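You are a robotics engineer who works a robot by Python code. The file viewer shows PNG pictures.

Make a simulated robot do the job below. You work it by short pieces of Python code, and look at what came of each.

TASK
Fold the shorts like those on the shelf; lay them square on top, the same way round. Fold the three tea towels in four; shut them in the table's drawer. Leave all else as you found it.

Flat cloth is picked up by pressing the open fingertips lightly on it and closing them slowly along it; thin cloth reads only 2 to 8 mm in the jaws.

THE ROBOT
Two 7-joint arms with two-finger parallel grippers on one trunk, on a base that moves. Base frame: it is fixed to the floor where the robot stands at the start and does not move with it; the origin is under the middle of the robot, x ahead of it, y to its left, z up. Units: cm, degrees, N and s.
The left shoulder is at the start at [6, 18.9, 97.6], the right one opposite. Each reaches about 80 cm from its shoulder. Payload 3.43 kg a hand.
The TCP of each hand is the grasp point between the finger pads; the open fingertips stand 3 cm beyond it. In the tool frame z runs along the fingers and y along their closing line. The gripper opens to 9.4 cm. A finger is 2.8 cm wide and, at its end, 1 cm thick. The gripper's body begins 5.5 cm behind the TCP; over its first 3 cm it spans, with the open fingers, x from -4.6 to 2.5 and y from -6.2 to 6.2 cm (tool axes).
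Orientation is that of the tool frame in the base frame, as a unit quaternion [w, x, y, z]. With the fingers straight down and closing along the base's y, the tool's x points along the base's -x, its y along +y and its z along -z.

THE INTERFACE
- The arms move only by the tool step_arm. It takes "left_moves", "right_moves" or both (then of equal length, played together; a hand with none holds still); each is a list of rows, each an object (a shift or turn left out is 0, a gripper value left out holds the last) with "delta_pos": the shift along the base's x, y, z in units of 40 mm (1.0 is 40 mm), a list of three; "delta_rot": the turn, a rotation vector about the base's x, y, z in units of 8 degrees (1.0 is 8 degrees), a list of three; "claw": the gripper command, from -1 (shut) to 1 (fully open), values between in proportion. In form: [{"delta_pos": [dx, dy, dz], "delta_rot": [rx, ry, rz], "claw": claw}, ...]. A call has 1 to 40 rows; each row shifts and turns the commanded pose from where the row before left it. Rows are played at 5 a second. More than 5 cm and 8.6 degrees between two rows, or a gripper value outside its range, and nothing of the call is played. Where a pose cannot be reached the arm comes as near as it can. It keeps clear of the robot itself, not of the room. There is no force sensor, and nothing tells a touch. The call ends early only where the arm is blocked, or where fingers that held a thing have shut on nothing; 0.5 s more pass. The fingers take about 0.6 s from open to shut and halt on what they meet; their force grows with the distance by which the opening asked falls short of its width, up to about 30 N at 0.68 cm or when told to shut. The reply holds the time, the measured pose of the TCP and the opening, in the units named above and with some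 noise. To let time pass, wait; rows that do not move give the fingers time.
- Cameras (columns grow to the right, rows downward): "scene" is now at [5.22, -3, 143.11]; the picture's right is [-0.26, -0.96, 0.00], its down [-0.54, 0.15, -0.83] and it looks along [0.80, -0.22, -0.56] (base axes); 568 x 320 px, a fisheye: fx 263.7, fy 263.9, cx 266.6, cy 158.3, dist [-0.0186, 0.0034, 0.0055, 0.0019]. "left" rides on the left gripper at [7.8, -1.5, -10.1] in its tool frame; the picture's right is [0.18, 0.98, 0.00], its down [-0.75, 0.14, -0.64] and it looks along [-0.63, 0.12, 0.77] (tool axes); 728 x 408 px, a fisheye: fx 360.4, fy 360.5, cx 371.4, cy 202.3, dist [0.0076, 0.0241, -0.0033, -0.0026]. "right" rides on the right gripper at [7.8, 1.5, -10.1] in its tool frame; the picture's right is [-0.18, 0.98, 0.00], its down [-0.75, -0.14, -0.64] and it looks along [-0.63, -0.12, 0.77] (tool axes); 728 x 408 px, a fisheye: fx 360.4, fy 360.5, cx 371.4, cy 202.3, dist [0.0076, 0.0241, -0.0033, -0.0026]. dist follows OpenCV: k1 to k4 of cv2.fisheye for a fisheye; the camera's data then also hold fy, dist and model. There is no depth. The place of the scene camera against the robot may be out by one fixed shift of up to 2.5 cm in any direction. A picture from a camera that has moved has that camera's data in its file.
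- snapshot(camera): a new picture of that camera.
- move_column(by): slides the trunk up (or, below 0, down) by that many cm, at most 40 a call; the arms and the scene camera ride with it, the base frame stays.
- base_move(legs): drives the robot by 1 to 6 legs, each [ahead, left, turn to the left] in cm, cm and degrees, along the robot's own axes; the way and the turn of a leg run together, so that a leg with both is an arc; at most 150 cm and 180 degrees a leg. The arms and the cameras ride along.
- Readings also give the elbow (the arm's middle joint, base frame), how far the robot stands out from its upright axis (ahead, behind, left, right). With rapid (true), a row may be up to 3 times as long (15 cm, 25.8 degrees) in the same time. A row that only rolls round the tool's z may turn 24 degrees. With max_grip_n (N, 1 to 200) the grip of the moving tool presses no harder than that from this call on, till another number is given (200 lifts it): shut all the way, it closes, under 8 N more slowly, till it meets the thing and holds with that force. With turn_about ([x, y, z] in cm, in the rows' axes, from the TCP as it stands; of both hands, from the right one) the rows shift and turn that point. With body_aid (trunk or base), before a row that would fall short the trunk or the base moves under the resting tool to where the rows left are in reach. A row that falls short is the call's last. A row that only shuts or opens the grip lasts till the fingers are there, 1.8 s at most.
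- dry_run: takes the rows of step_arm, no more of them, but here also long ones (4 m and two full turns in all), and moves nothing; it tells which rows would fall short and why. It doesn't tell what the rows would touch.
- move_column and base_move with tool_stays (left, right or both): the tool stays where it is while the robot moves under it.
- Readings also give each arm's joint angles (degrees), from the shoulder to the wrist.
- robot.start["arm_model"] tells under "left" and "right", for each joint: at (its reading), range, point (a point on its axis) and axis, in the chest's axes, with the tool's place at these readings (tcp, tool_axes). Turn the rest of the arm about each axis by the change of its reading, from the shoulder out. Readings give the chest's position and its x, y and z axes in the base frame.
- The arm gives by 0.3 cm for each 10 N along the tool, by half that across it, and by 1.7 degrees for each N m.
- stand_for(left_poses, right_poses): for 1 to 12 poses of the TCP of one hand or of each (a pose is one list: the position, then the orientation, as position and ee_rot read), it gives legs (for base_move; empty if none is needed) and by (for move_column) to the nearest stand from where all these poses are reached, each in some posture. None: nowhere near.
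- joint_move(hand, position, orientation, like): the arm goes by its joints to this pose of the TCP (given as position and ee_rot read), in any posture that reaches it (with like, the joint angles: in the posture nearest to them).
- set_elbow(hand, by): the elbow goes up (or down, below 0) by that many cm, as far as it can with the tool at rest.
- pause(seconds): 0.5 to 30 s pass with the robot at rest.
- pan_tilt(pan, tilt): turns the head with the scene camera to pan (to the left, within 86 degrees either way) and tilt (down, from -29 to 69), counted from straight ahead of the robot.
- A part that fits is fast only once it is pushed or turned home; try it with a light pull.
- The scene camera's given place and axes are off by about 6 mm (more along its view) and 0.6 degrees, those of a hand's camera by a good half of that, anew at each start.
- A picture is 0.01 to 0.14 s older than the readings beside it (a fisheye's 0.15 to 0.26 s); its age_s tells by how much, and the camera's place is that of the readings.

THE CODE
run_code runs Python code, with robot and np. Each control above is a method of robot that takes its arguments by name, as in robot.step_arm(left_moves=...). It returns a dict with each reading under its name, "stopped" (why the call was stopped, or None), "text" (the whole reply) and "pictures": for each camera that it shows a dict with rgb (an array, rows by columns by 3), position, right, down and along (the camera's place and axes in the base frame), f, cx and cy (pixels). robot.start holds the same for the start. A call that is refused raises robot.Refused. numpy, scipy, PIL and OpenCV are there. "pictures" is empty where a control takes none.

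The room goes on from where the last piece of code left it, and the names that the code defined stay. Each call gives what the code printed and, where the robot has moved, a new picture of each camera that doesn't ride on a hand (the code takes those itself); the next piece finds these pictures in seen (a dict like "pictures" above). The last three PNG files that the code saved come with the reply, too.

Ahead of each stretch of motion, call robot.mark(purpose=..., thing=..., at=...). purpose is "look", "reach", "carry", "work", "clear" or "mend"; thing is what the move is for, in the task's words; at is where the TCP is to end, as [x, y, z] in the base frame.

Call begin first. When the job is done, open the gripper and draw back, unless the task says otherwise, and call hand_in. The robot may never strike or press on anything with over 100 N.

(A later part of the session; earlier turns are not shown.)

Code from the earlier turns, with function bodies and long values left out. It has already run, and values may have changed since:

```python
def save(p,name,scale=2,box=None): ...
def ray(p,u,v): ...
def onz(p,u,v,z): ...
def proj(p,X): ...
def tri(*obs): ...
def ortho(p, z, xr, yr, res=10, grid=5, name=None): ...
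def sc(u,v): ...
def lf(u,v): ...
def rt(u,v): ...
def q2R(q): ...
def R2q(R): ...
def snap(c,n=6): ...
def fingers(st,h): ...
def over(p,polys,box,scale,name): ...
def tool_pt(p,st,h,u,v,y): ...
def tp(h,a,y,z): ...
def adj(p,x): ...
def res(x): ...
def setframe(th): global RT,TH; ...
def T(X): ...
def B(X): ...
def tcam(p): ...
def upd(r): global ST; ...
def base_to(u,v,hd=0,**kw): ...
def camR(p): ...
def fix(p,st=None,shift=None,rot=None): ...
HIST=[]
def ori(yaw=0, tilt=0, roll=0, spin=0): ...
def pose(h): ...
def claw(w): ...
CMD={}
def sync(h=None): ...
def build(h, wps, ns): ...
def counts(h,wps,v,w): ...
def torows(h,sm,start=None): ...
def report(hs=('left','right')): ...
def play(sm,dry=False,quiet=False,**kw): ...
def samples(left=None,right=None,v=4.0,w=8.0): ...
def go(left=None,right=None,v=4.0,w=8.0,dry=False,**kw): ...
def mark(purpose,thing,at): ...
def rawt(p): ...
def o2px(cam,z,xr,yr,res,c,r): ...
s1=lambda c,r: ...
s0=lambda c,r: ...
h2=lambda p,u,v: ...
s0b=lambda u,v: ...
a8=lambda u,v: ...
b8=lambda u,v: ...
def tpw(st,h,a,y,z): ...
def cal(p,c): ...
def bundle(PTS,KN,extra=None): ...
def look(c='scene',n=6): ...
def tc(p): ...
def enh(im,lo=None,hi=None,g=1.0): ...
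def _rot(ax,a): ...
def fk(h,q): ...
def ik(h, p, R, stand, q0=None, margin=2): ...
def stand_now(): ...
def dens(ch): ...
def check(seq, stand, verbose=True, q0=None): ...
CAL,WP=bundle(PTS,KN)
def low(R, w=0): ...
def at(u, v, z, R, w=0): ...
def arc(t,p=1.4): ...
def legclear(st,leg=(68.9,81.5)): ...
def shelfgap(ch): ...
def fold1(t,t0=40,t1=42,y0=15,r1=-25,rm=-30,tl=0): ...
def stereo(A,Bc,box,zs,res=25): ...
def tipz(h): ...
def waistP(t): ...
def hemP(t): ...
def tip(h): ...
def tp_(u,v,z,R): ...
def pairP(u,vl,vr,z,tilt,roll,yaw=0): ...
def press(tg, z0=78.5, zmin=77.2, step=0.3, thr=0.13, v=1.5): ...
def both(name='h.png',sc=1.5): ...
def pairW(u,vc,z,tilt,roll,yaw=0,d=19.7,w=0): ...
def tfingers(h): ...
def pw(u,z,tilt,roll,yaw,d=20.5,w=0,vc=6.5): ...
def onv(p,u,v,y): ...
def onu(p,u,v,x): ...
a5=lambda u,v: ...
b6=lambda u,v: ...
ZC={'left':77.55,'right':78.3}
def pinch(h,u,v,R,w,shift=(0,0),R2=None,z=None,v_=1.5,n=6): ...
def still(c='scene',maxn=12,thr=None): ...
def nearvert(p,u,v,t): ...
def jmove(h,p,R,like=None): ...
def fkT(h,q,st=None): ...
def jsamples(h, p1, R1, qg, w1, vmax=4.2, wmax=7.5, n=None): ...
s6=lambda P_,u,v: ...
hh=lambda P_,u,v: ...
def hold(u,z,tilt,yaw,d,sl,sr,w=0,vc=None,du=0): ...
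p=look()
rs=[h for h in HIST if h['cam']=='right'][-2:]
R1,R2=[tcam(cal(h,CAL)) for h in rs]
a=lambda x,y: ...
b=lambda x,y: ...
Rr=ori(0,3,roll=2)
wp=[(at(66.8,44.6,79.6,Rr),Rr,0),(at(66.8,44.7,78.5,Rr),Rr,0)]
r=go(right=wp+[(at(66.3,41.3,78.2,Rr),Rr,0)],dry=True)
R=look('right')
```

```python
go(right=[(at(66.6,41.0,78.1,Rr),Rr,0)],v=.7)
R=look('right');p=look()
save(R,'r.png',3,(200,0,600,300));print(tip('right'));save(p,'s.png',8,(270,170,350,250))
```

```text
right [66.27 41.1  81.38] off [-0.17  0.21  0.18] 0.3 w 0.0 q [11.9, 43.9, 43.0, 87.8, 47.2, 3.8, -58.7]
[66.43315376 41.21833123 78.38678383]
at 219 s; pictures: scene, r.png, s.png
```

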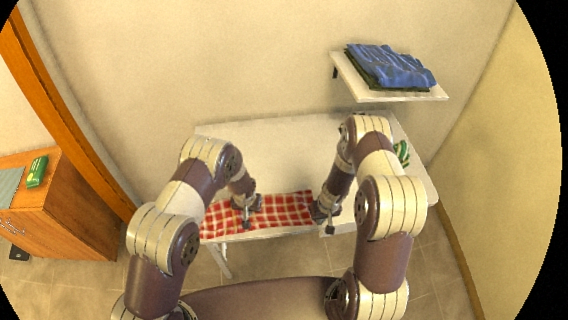

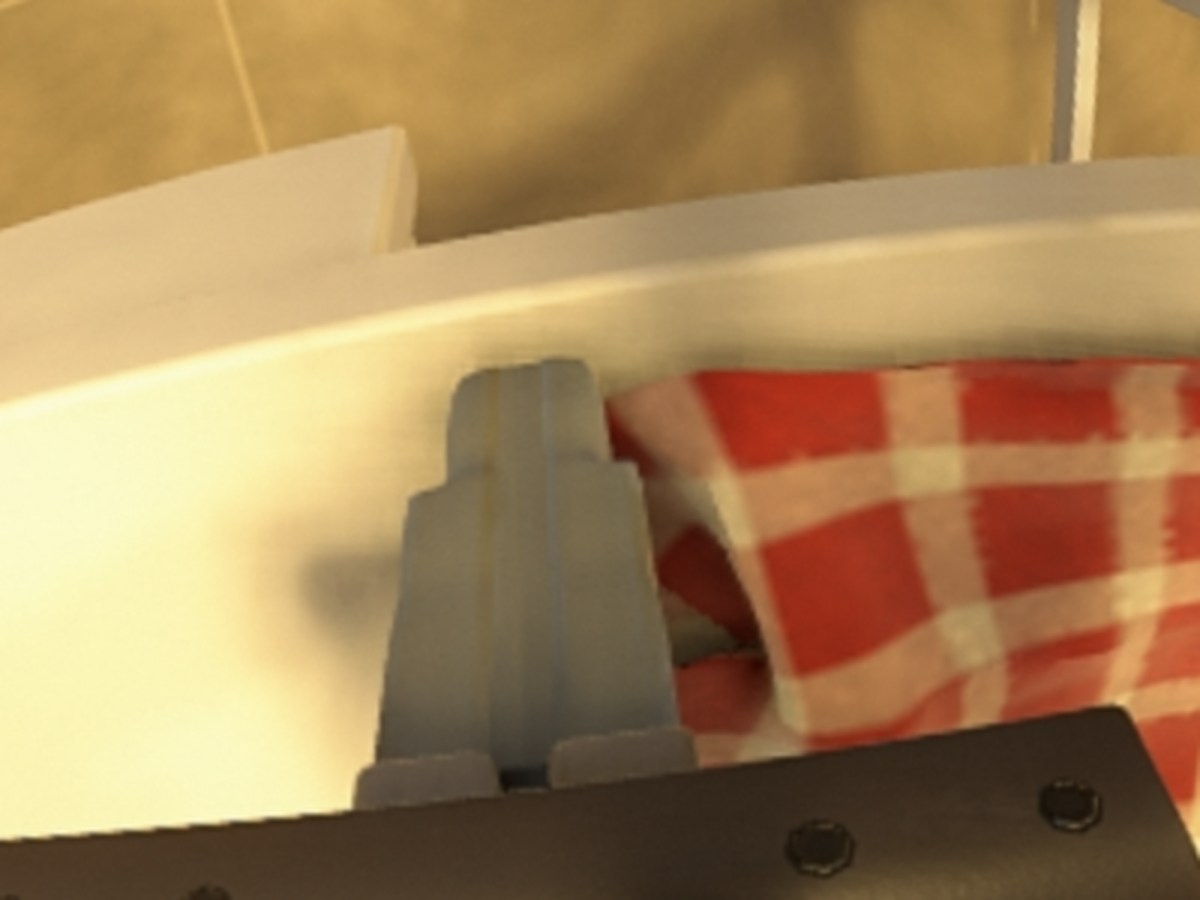

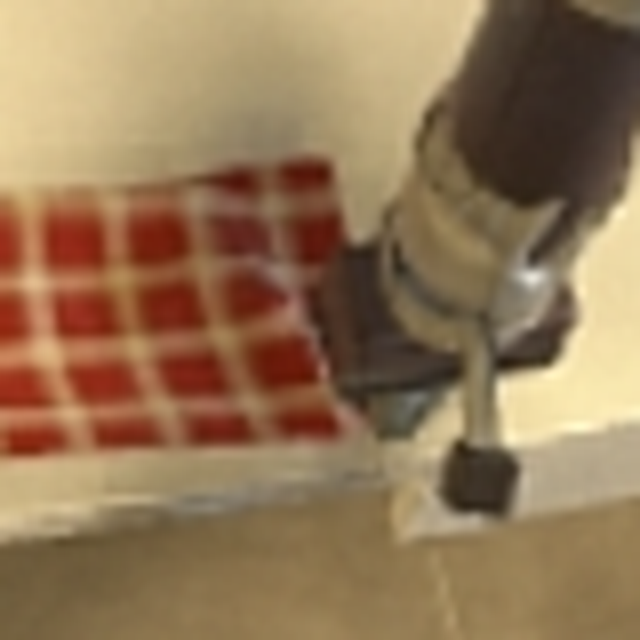

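```python
mark('reach','red tea towel, right end',(74,41,82))
Rr=ori(0,4,roll=10)
wp=[(at(66.7,40.6,80,ori(0,3,roll=3)),ori(0,3,roll=3),0),(at(74,39.5,84,Rr,6),Rr,6)]
r=go(right=wp,dry=True)
if 'short' not in r['text']: go(right=wp,v=2.5)
R=look('right');p=look()
save(R,'r.png',1.7);print(tip('right'));save(p,'s.png',7,(190,160,350,260))
ortho(R,77.8,(60,86),(32,62),35,2,'o.png')
```

```text
dry 4 every row is in reach
right [73.61 39.17 87.76] off [-0.18  0.19  0.02] 0.5 w 6.02 q [16.0, 52.6, 14.5, 93.3, 29.5, 21.2, -43.3]
[73.80238228 39.67538101 84.80845348]
at 221 s; pictures: scene, r.png, s.png, o.png
```

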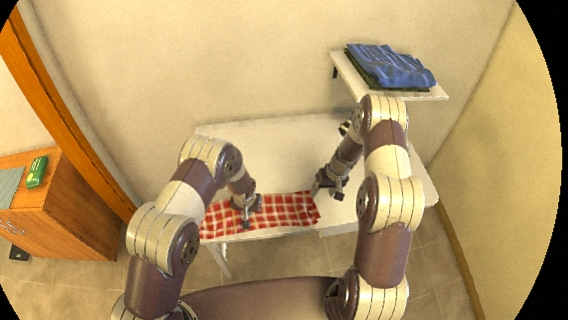

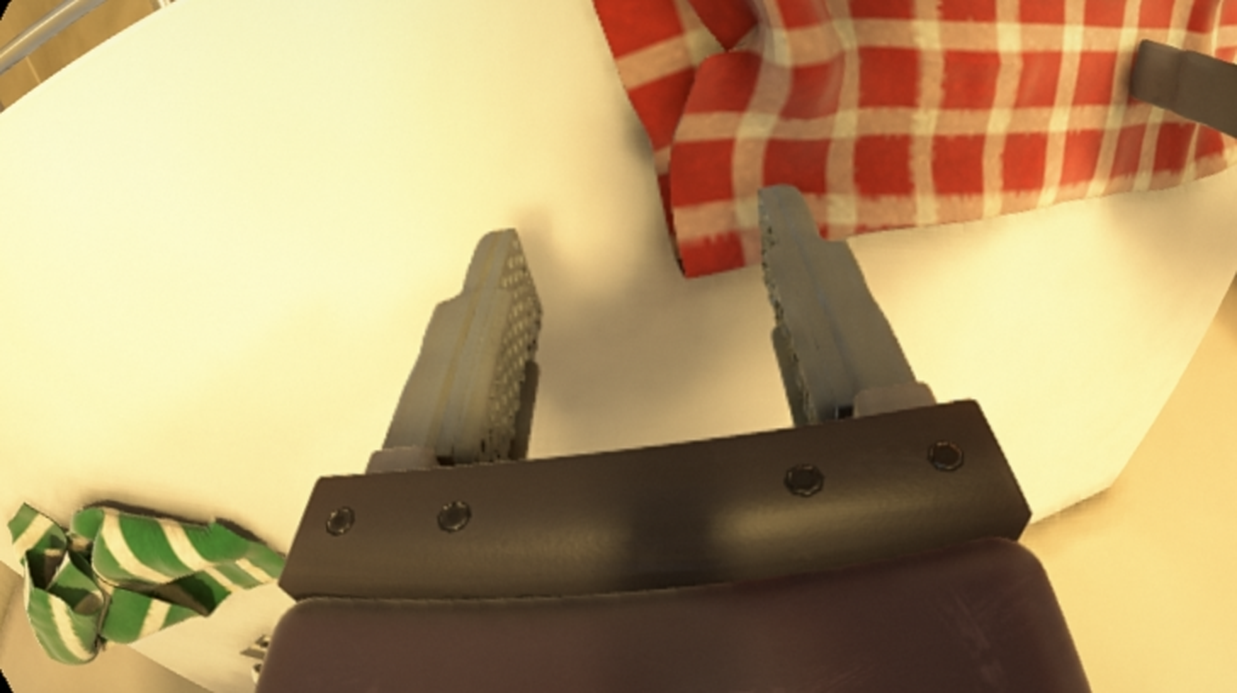

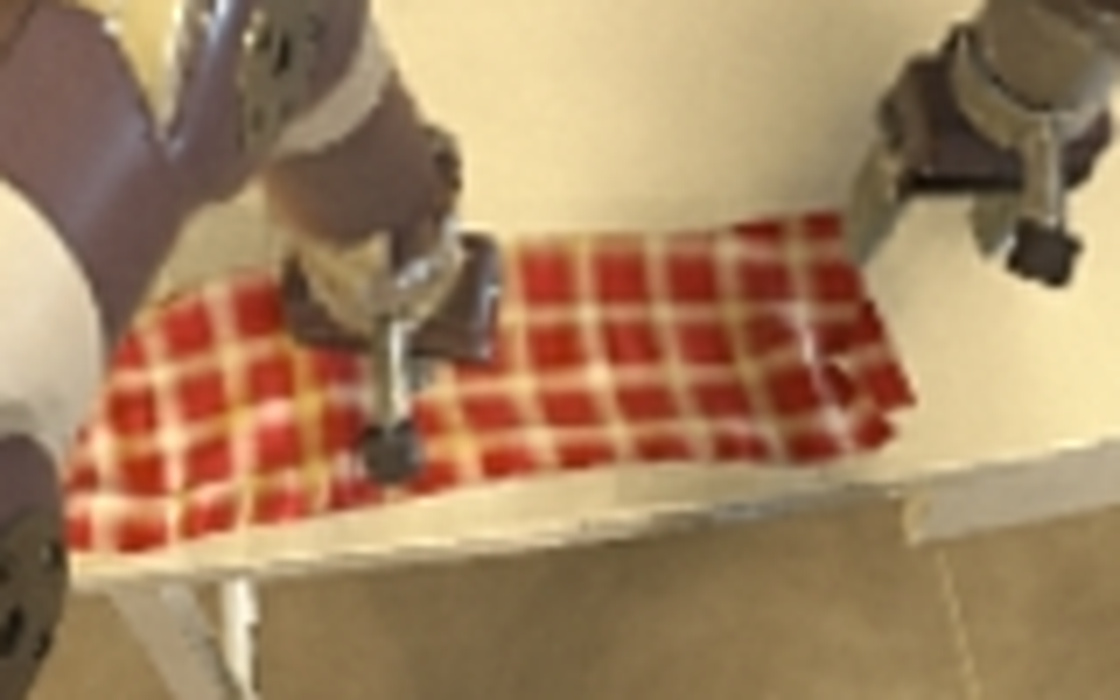

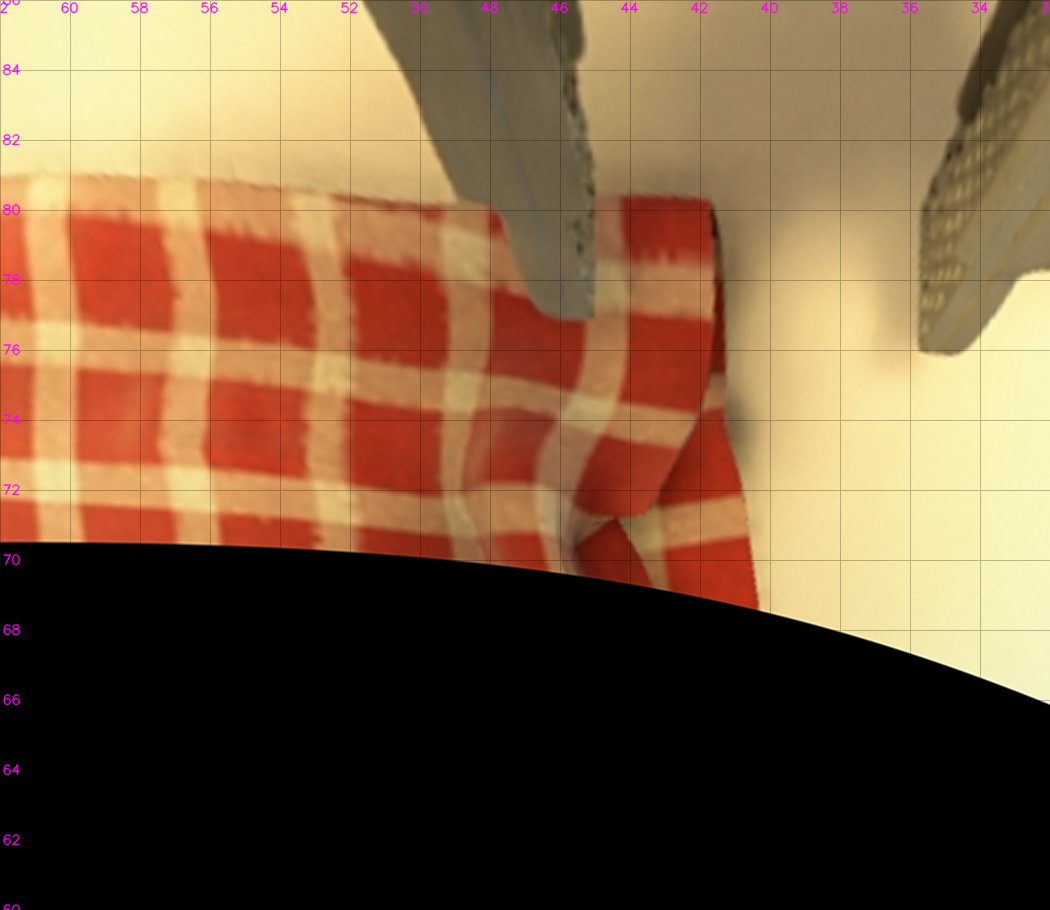

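```python
print(ZC)
mark('reach','red tea towel, right end',(74.3,43,81))
Rr=ori(0,5,roll=4)
wp=[(at(74.3,42.3,80,Rr,5.4),Rr,5.4)]+pinch('right',74.3,42.3,Rr,5.4,shift=(0,2.2),z=78.2,n=7)
r=go(right=wp,dry=True)
if 'short' not in r['text']:
    go(right=wp[:2],v=3)
R=look('right');save(R,'r.png',1.7);print(tip('right'),tipz('right'))
```

```text
{'left': 77.55, 'right': 78.3}
dry 12 every row is in reach
right [73.79 42.31 81.64] off [-0.24  0.21  0.08] 0.2 w 5.42 q [9.1, 60.5, 16.6, 89.6, 28.2, 10.1, -36.5]
[74.05233655 42.52178073 78.65885024] 78.271690928174
at 222 s; pictures: scene, r.png
```

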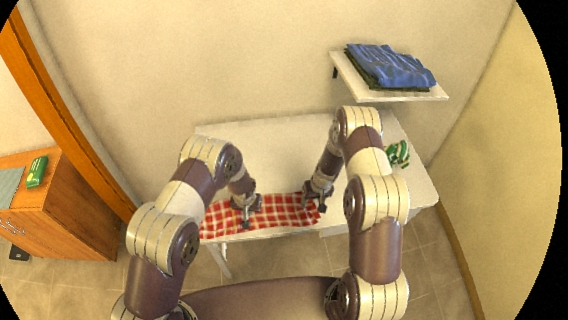

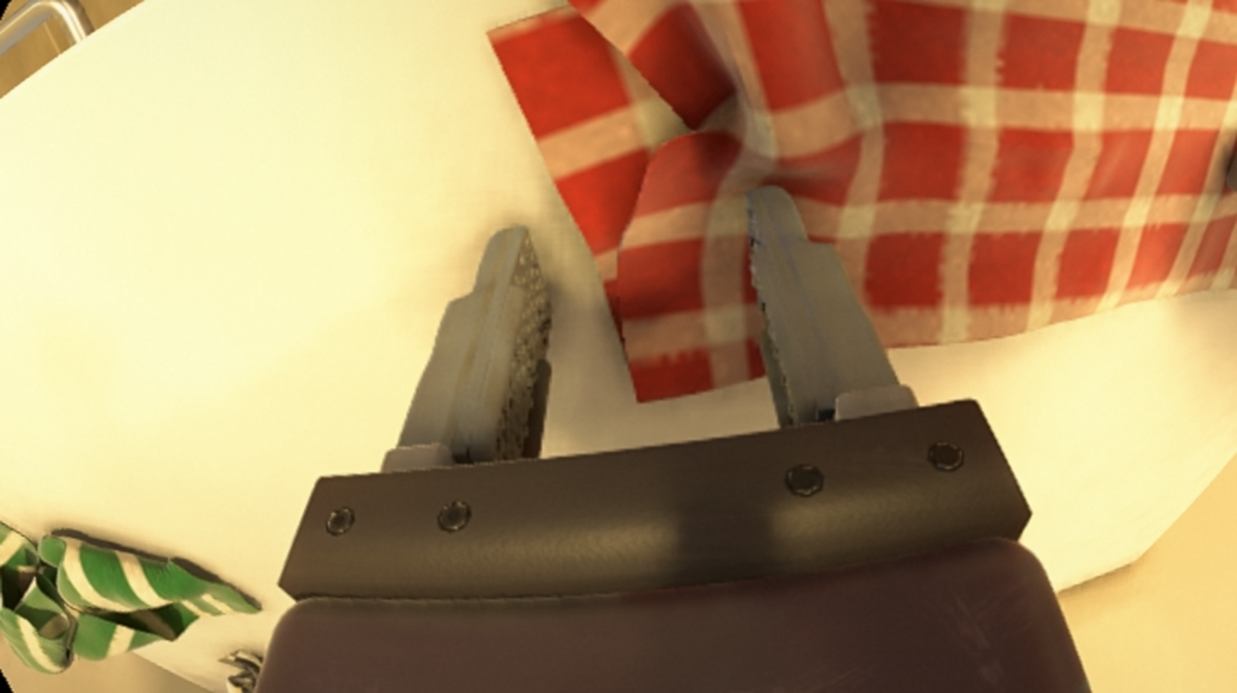

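```python
wp=pinch('right',74.3,42.3,Rr,5.4,shift=(0,2.2),z=78.05,n=8)
go(right=wp)
R=look('right');save(R,'r.png',1.7);print(tip('right'),tipz('right'))
```

```text
right [73.97 44.43 81.67] off [-0.07  0.14  0.43] 0.4 w 0.8 q [5.8, 60.6, 16.3, 90.2, 28.3, 8.9, -33.4]
[74.24531949 44.62433515 78.68911602] 78.4693307891986
at 224 s; pictures: scene, r.png
```

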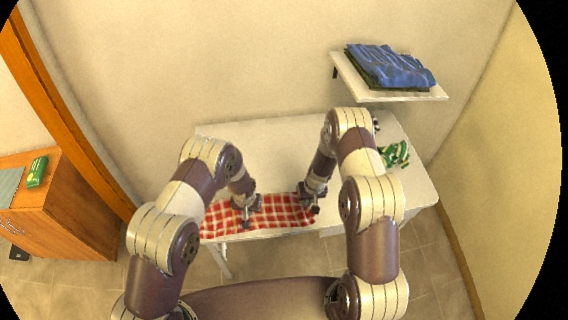

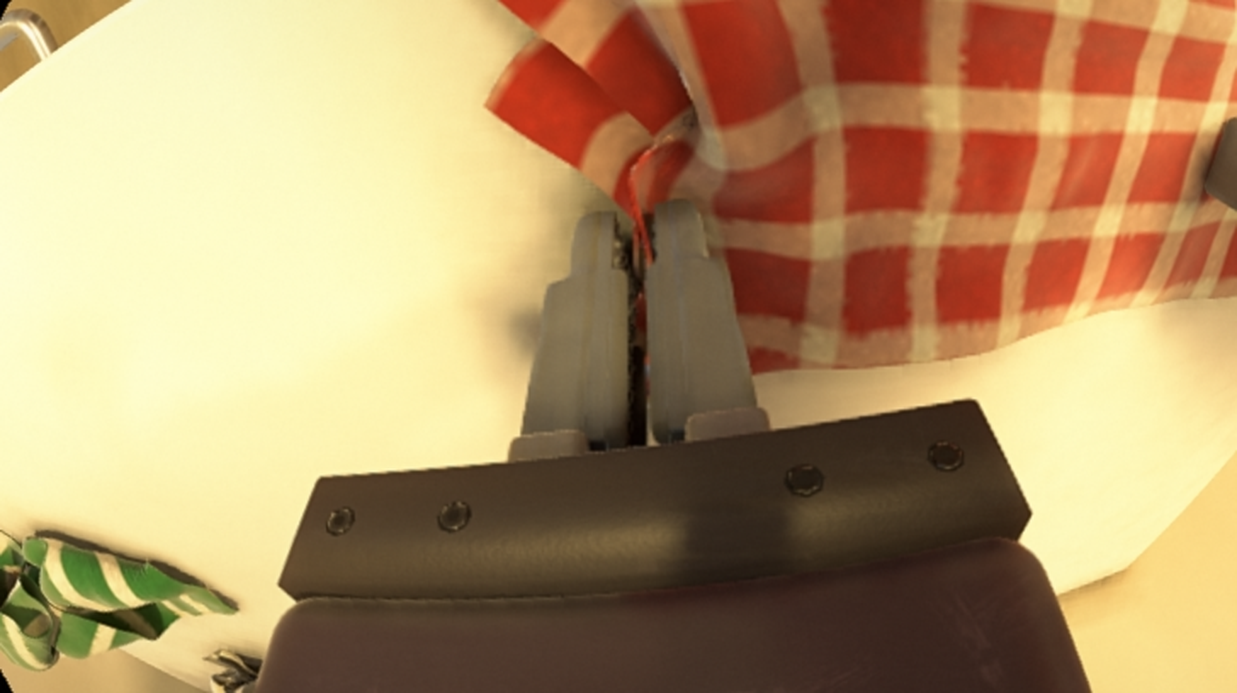

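```python
mark('work','red tea towel, second fold',(74.3,52,92))
Rl=ori(0,10,roll=0)
wl=[(tp_(73,67,83,CMD['left'][1]),CMD['left'][1],0),(tp_(70,92,100,Rl),Rl,0)]
wr=[(tp_(74.3,45.5,81.5,Rr),Rr,0),(tp_(74.3,53,90,ori(0,5,roll=2)),ori(0,5,roll=2),0)]
r=go(left=wl,right=wr,dry=True)
if 'short' not in r['text']: go(left=wl,right=wr,v=3.5)
p=look();R=look('right');L=look('left');save(R,'r.png',1.5);save(L,'l.png',1.5);save(p,'s.png',7,(190,150,350,260))
```

```text
dry 10 every row is in reach
left [ 69.62  92.01 103.01] off [0.14 0.01 0.06] 0.1 w 0.0 q [12.0, 19.3, 18.2, 113.1, 6.2, 19.7, -17.8]
right [73.84 53.15 93.05] off [-0.2   0.25  0.06] 0.4 w 0.32 q [-7.6, 46.5, 6.7, 104.9, 4.6, 17.0, 3.7]
at 227 s; pictures: scene, r.png, l.png, s.png
```

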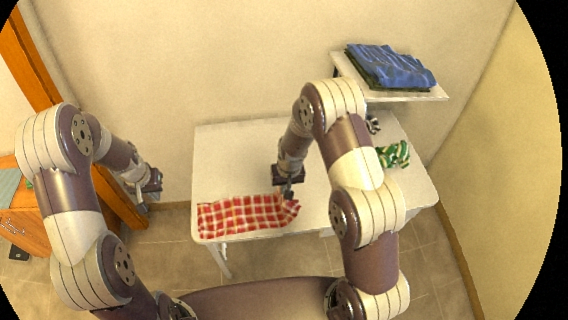

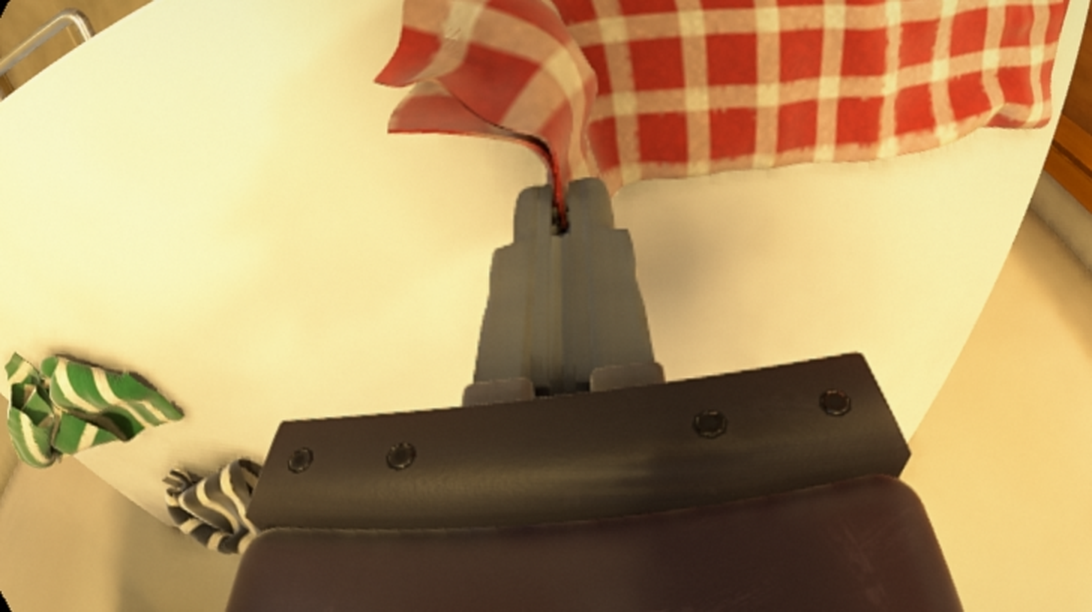

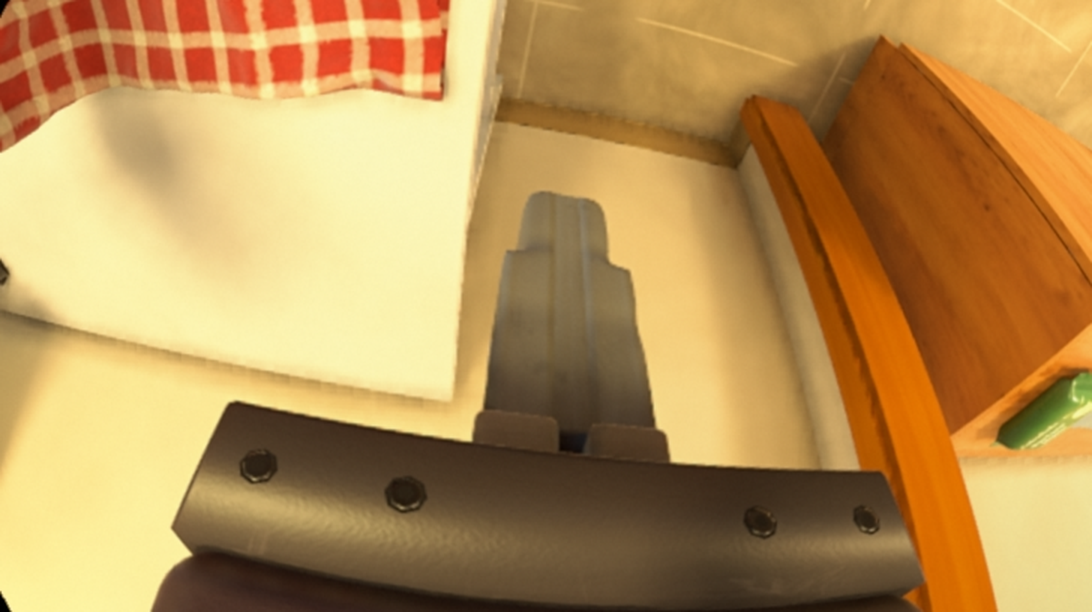

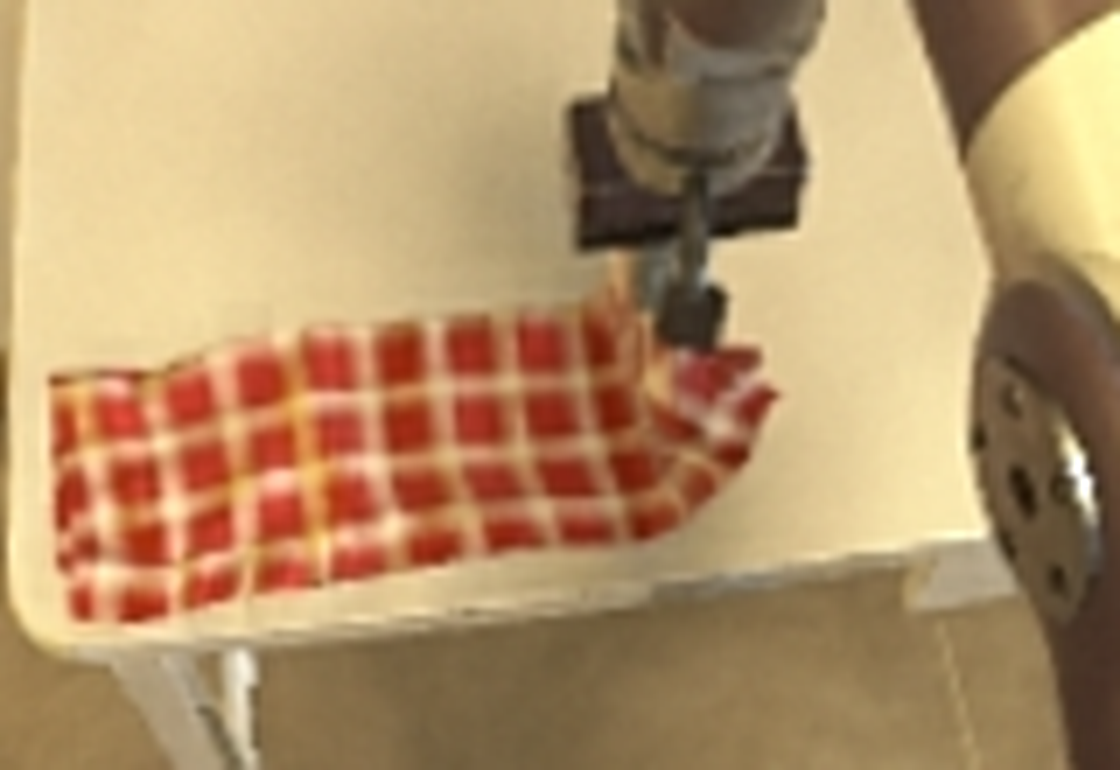

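```python
mark('work','red tea towel, second fold',(73.5,83,83))
Ra=ori(0,5,roll=-3)
go(right=[(tp_(74.2,57,93.5,Ra),Ra,0)],v=3)
base_to(27.5,78.5);sync()
print(tip('right'))
p=look(n=3);R=look('right',2);L=look('left',2);save(R,'r.png',1.5);save(L,'l.png',1.5);save(p,'s.png',2)
ortho(p,77.9,(60,95),(45,92),22,5,'o.png')
```

```text
right [73.75 57.37 96.62] off [-0.19  0.21  0.14] 0.3 w 0.32 q [-16.1, 43.2, 4.6, 104.2, -10.8, 24.4, 25.7]
base [27.5 78.4  0. ] 0.2 None
[74.58452183 69.96122353 93.62573782]
at 230 s; pictures: scene, l.png, s.png, o.png
```

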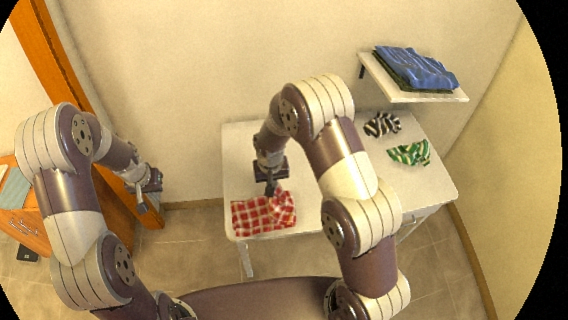

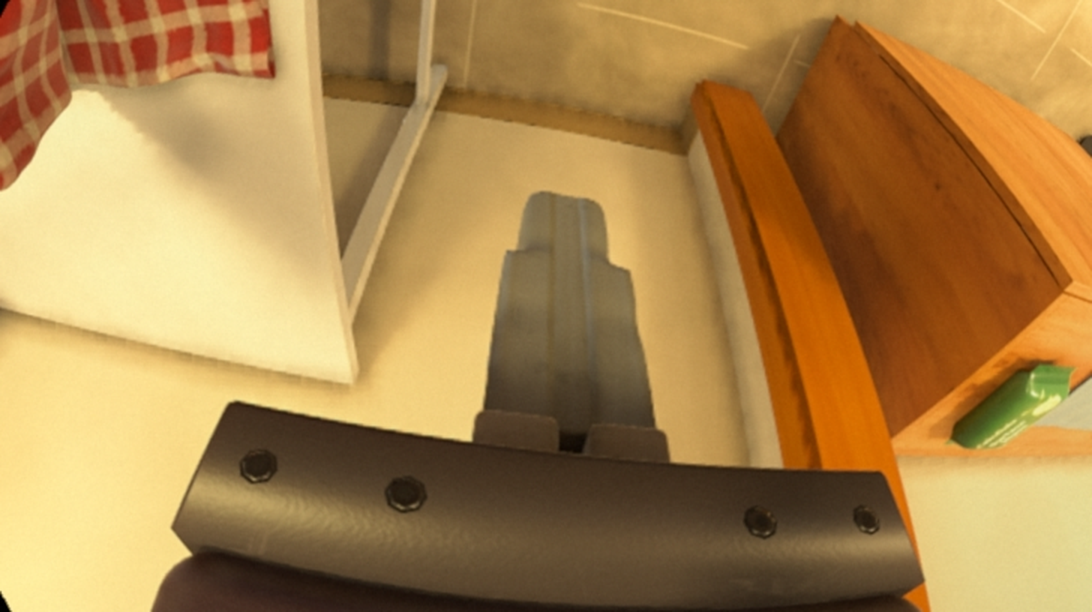

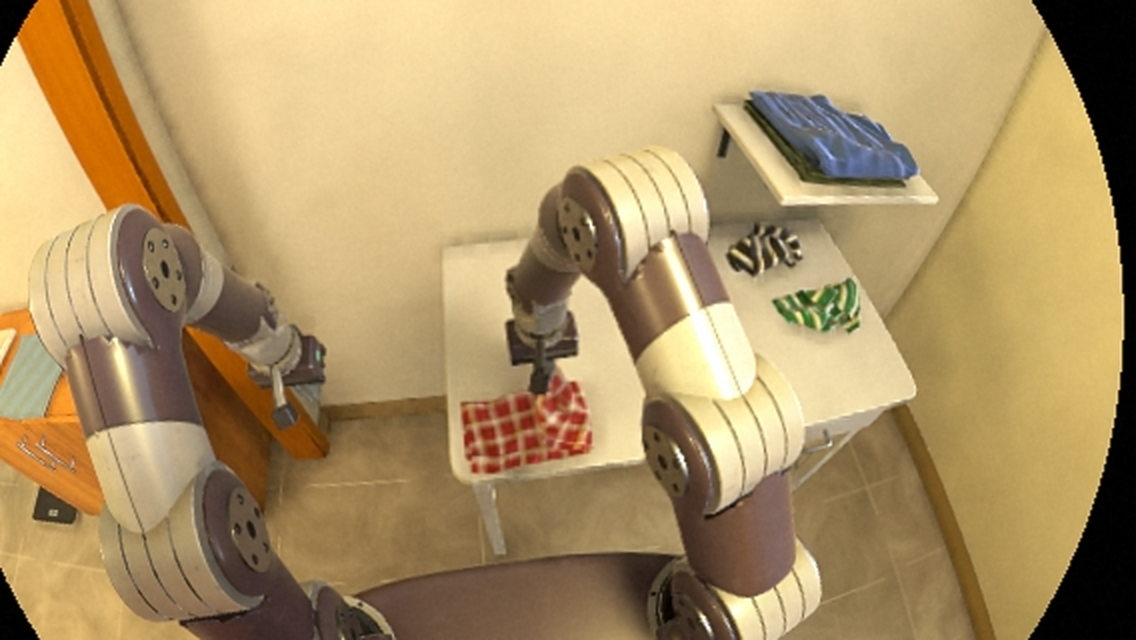

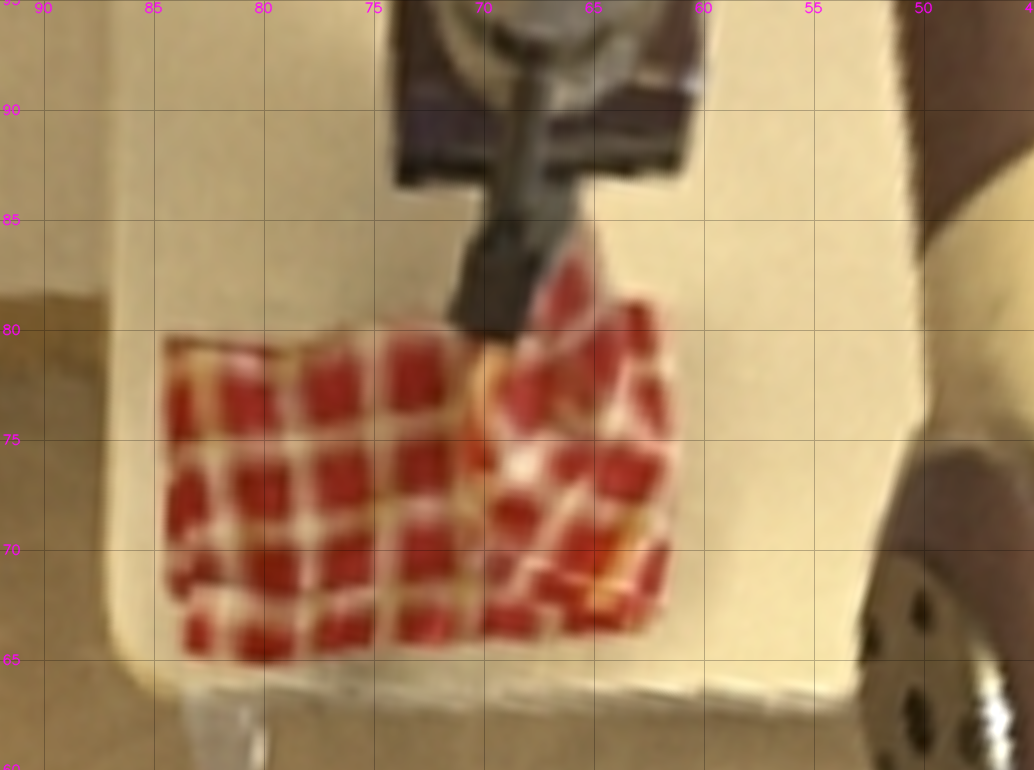

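```python
R=look('right',3);save(R,'r.png',1.7);save(p,'s.png',10,(220,160,310,245))
```

```text
at 231 s; pictures: r.png, s.png
```

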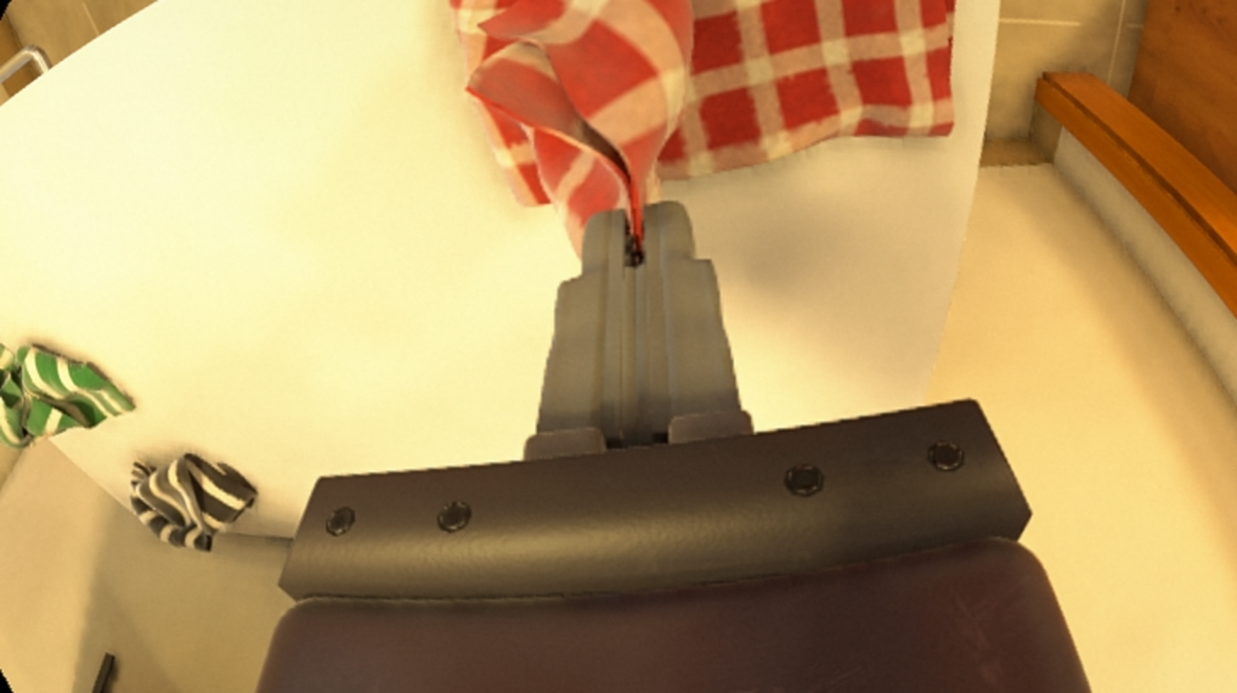

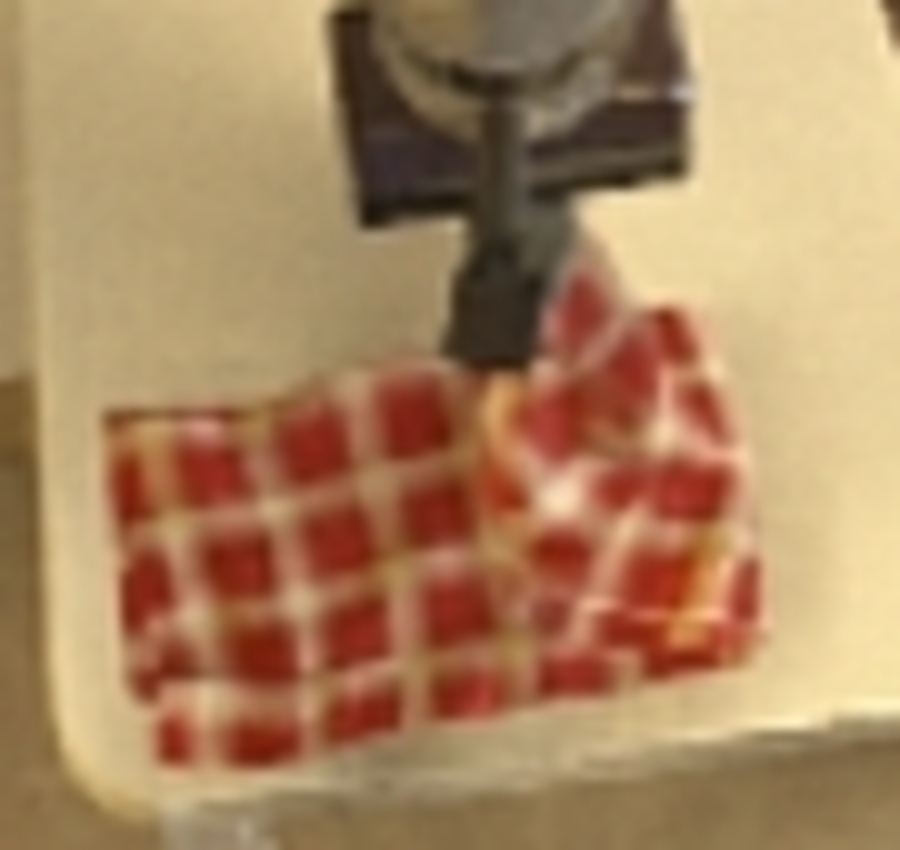

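```python
def rw(u,v,z,roll,tilt=5,w=0):
    R_=ori(0,tilt,roll=roll);return (tp_(u,v,z,R_),R_,w)
wp=[rw(74.2,76.5,90.5,-20),rw(73.8,81,85.5,-35),rw(73.5,82.7,81,-40)]
r=go(right=wp,dry=True)
```

```text
dry 7 right hand would fall short: row 5, 6, 7 (row 5: joint 6 at its end (1 is at the shoulder); short by 2.7 cm and 5.0 degrees; another posture of the arm reaches the last pose; with body_aid the robot looks for a place from which the rows are in reach)
at 231 s; pictures: scene
```

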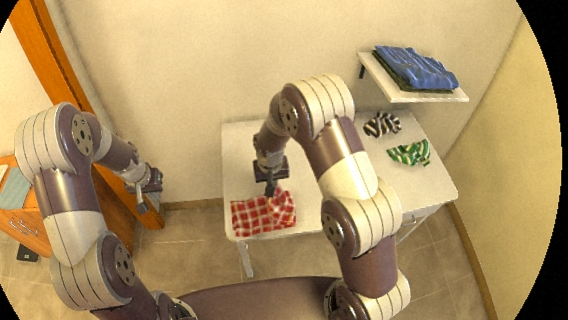

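```python
for ro,ti in ((-30,5),(-25,5),(-20,5),(-30,0)):
    wp=[rw(74.2,76.5,90.5,ro*.5,ti),rw(73.8,81,85.5,ro*.85,ti),rw(73.5,82.7,81,ro,ti)]
    r=go(right=wp,dry=True)
```

```text
dry 6 right hand would fall short: row 6 (row 6: joint 6 at its end (1 is at the shoulder); short by 2.0 cm and 2.0 degrees; another posture of the arm reaches the last pose; with body_aid the robot looks for a place from which the rows are in reach)
dry 6 every row is in reach
dry 6 every row is in reach
dry 6 right hand would fall short: row 4, 5, 6 (row 4: joint 6 at its end (1 is at the shoulder); short by 0.8 cm and 1.0 degrees; another posture of the arm reaches the last pose; with body_aid the robot looks for a place from which the rows are in reach)
at 231 s; pictures: scene
```

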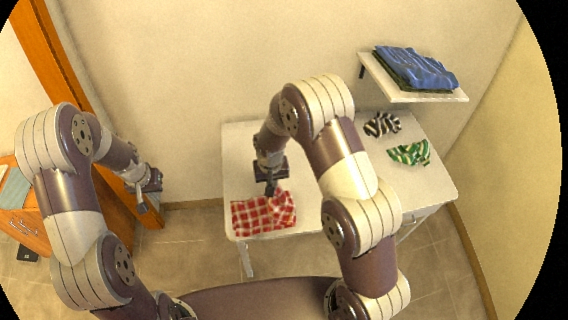

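```python
wp=[rw(74.2,76.5,90.5,-14),rw(73.8,81,85.8,-23)]
go(right=wp,v=2.5)
p=look(n=3);R=look('right',3);L=look('left',2);save(R,'r.png',1.5);save(L,'l.png',3,(0,0,300,220));save(p,'s.png',10,(215,160,310,245))
```

```text
right [73.64 82.06 88.53] off [ 0.11 -0.11 -0.02] 0.2 w 0.32 q [-38.1, 67.7, 2.3, 75.9, -28.9, 48.3, 59.5]
at 233 s; pictures: scene, r.png, l.png, s.png
```

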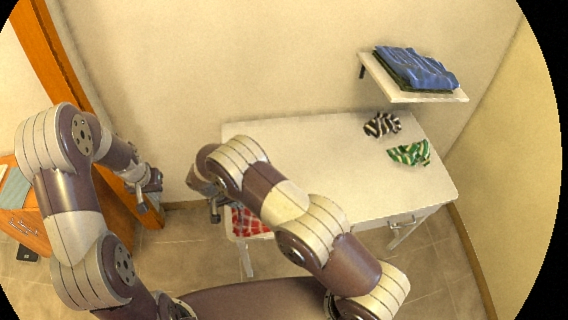

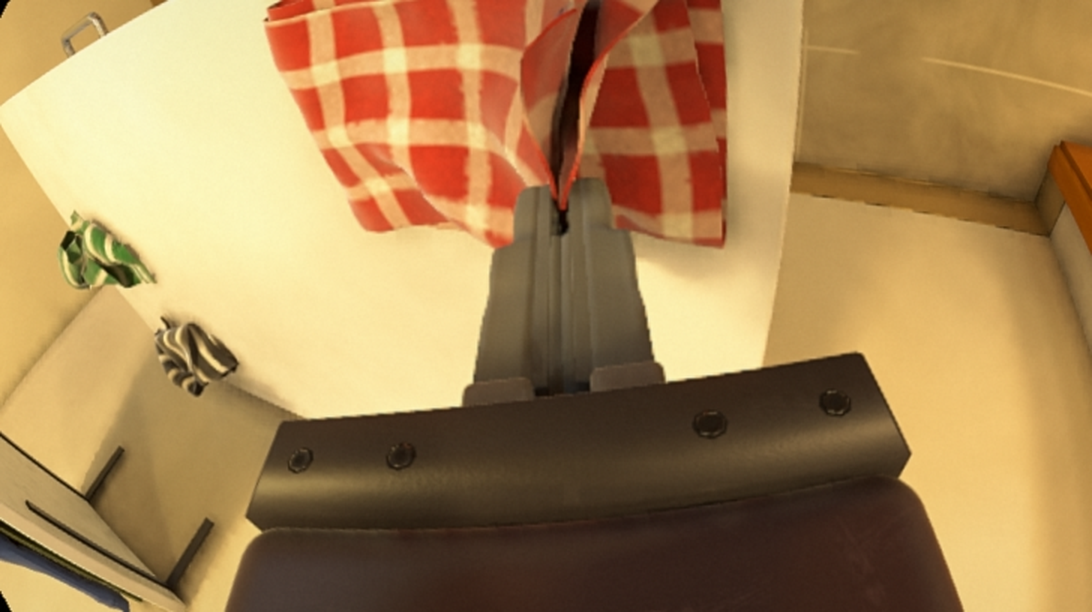

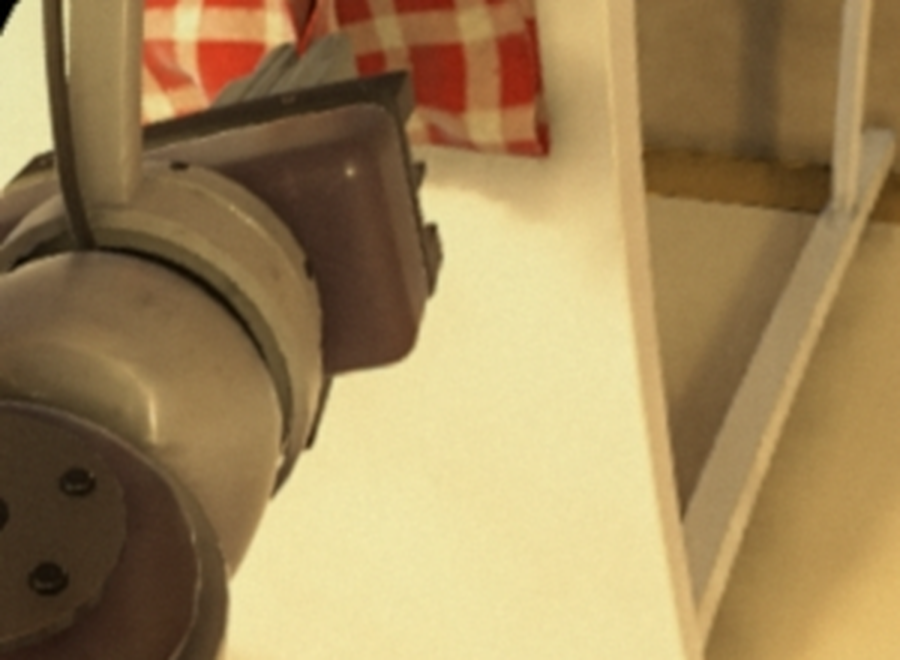

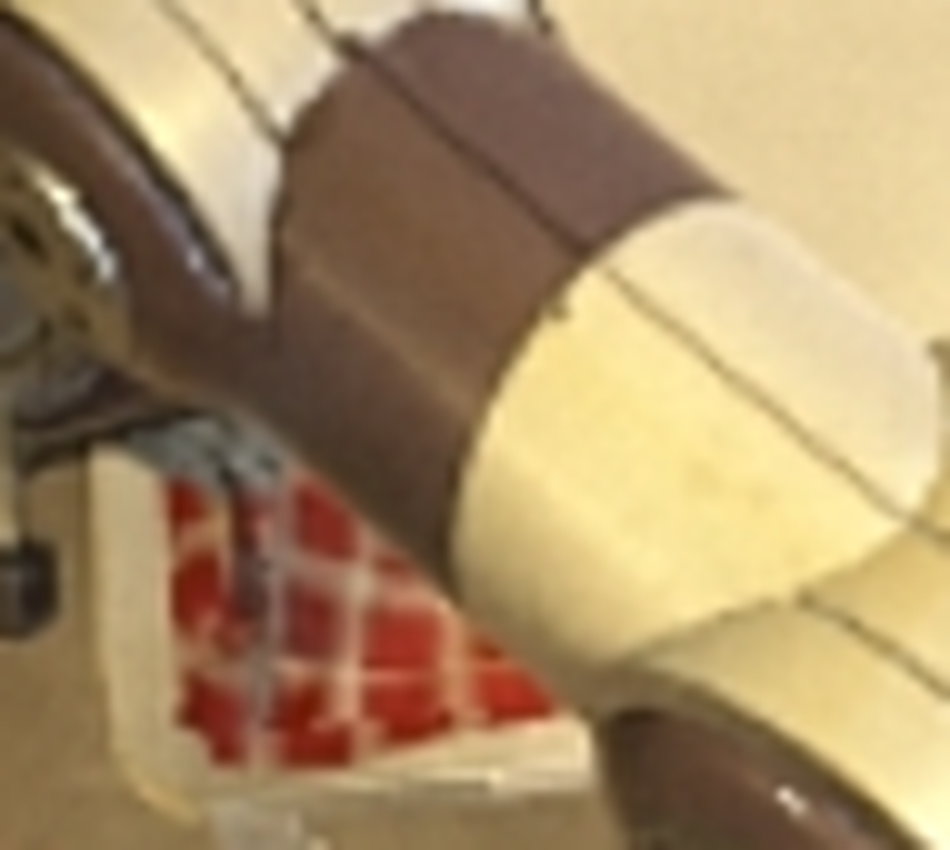

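```python
wp=[rw(73.6,83,84,-25),rw(73.4,83.2,81,-25)]
r=go(right=wp,dry=True)
if 'short' not in r['text']:go(right=wp,v=2)
p=look(n=3);R=look('right',3);save(R,'r.png',1.5);save(p,'s.png',10,(215,160,310,245));print(tip('right'))
ortho(R,78.6,(62,86),(56,90),30,2,'o.png')
```

```text
dry 2 every row is in reach
right [73.29 84.35 83.64] off [ 0.15 -0.11 -0.07] 0.4 w 0.32 q [-40.9, 79.1, 0.6, 64.2, -27.8, 52.7, 60.3]
[73.53069844 83.09551405 80.92728717]
at 234 s; pictures: scene, r.png, s.png, o.png
```

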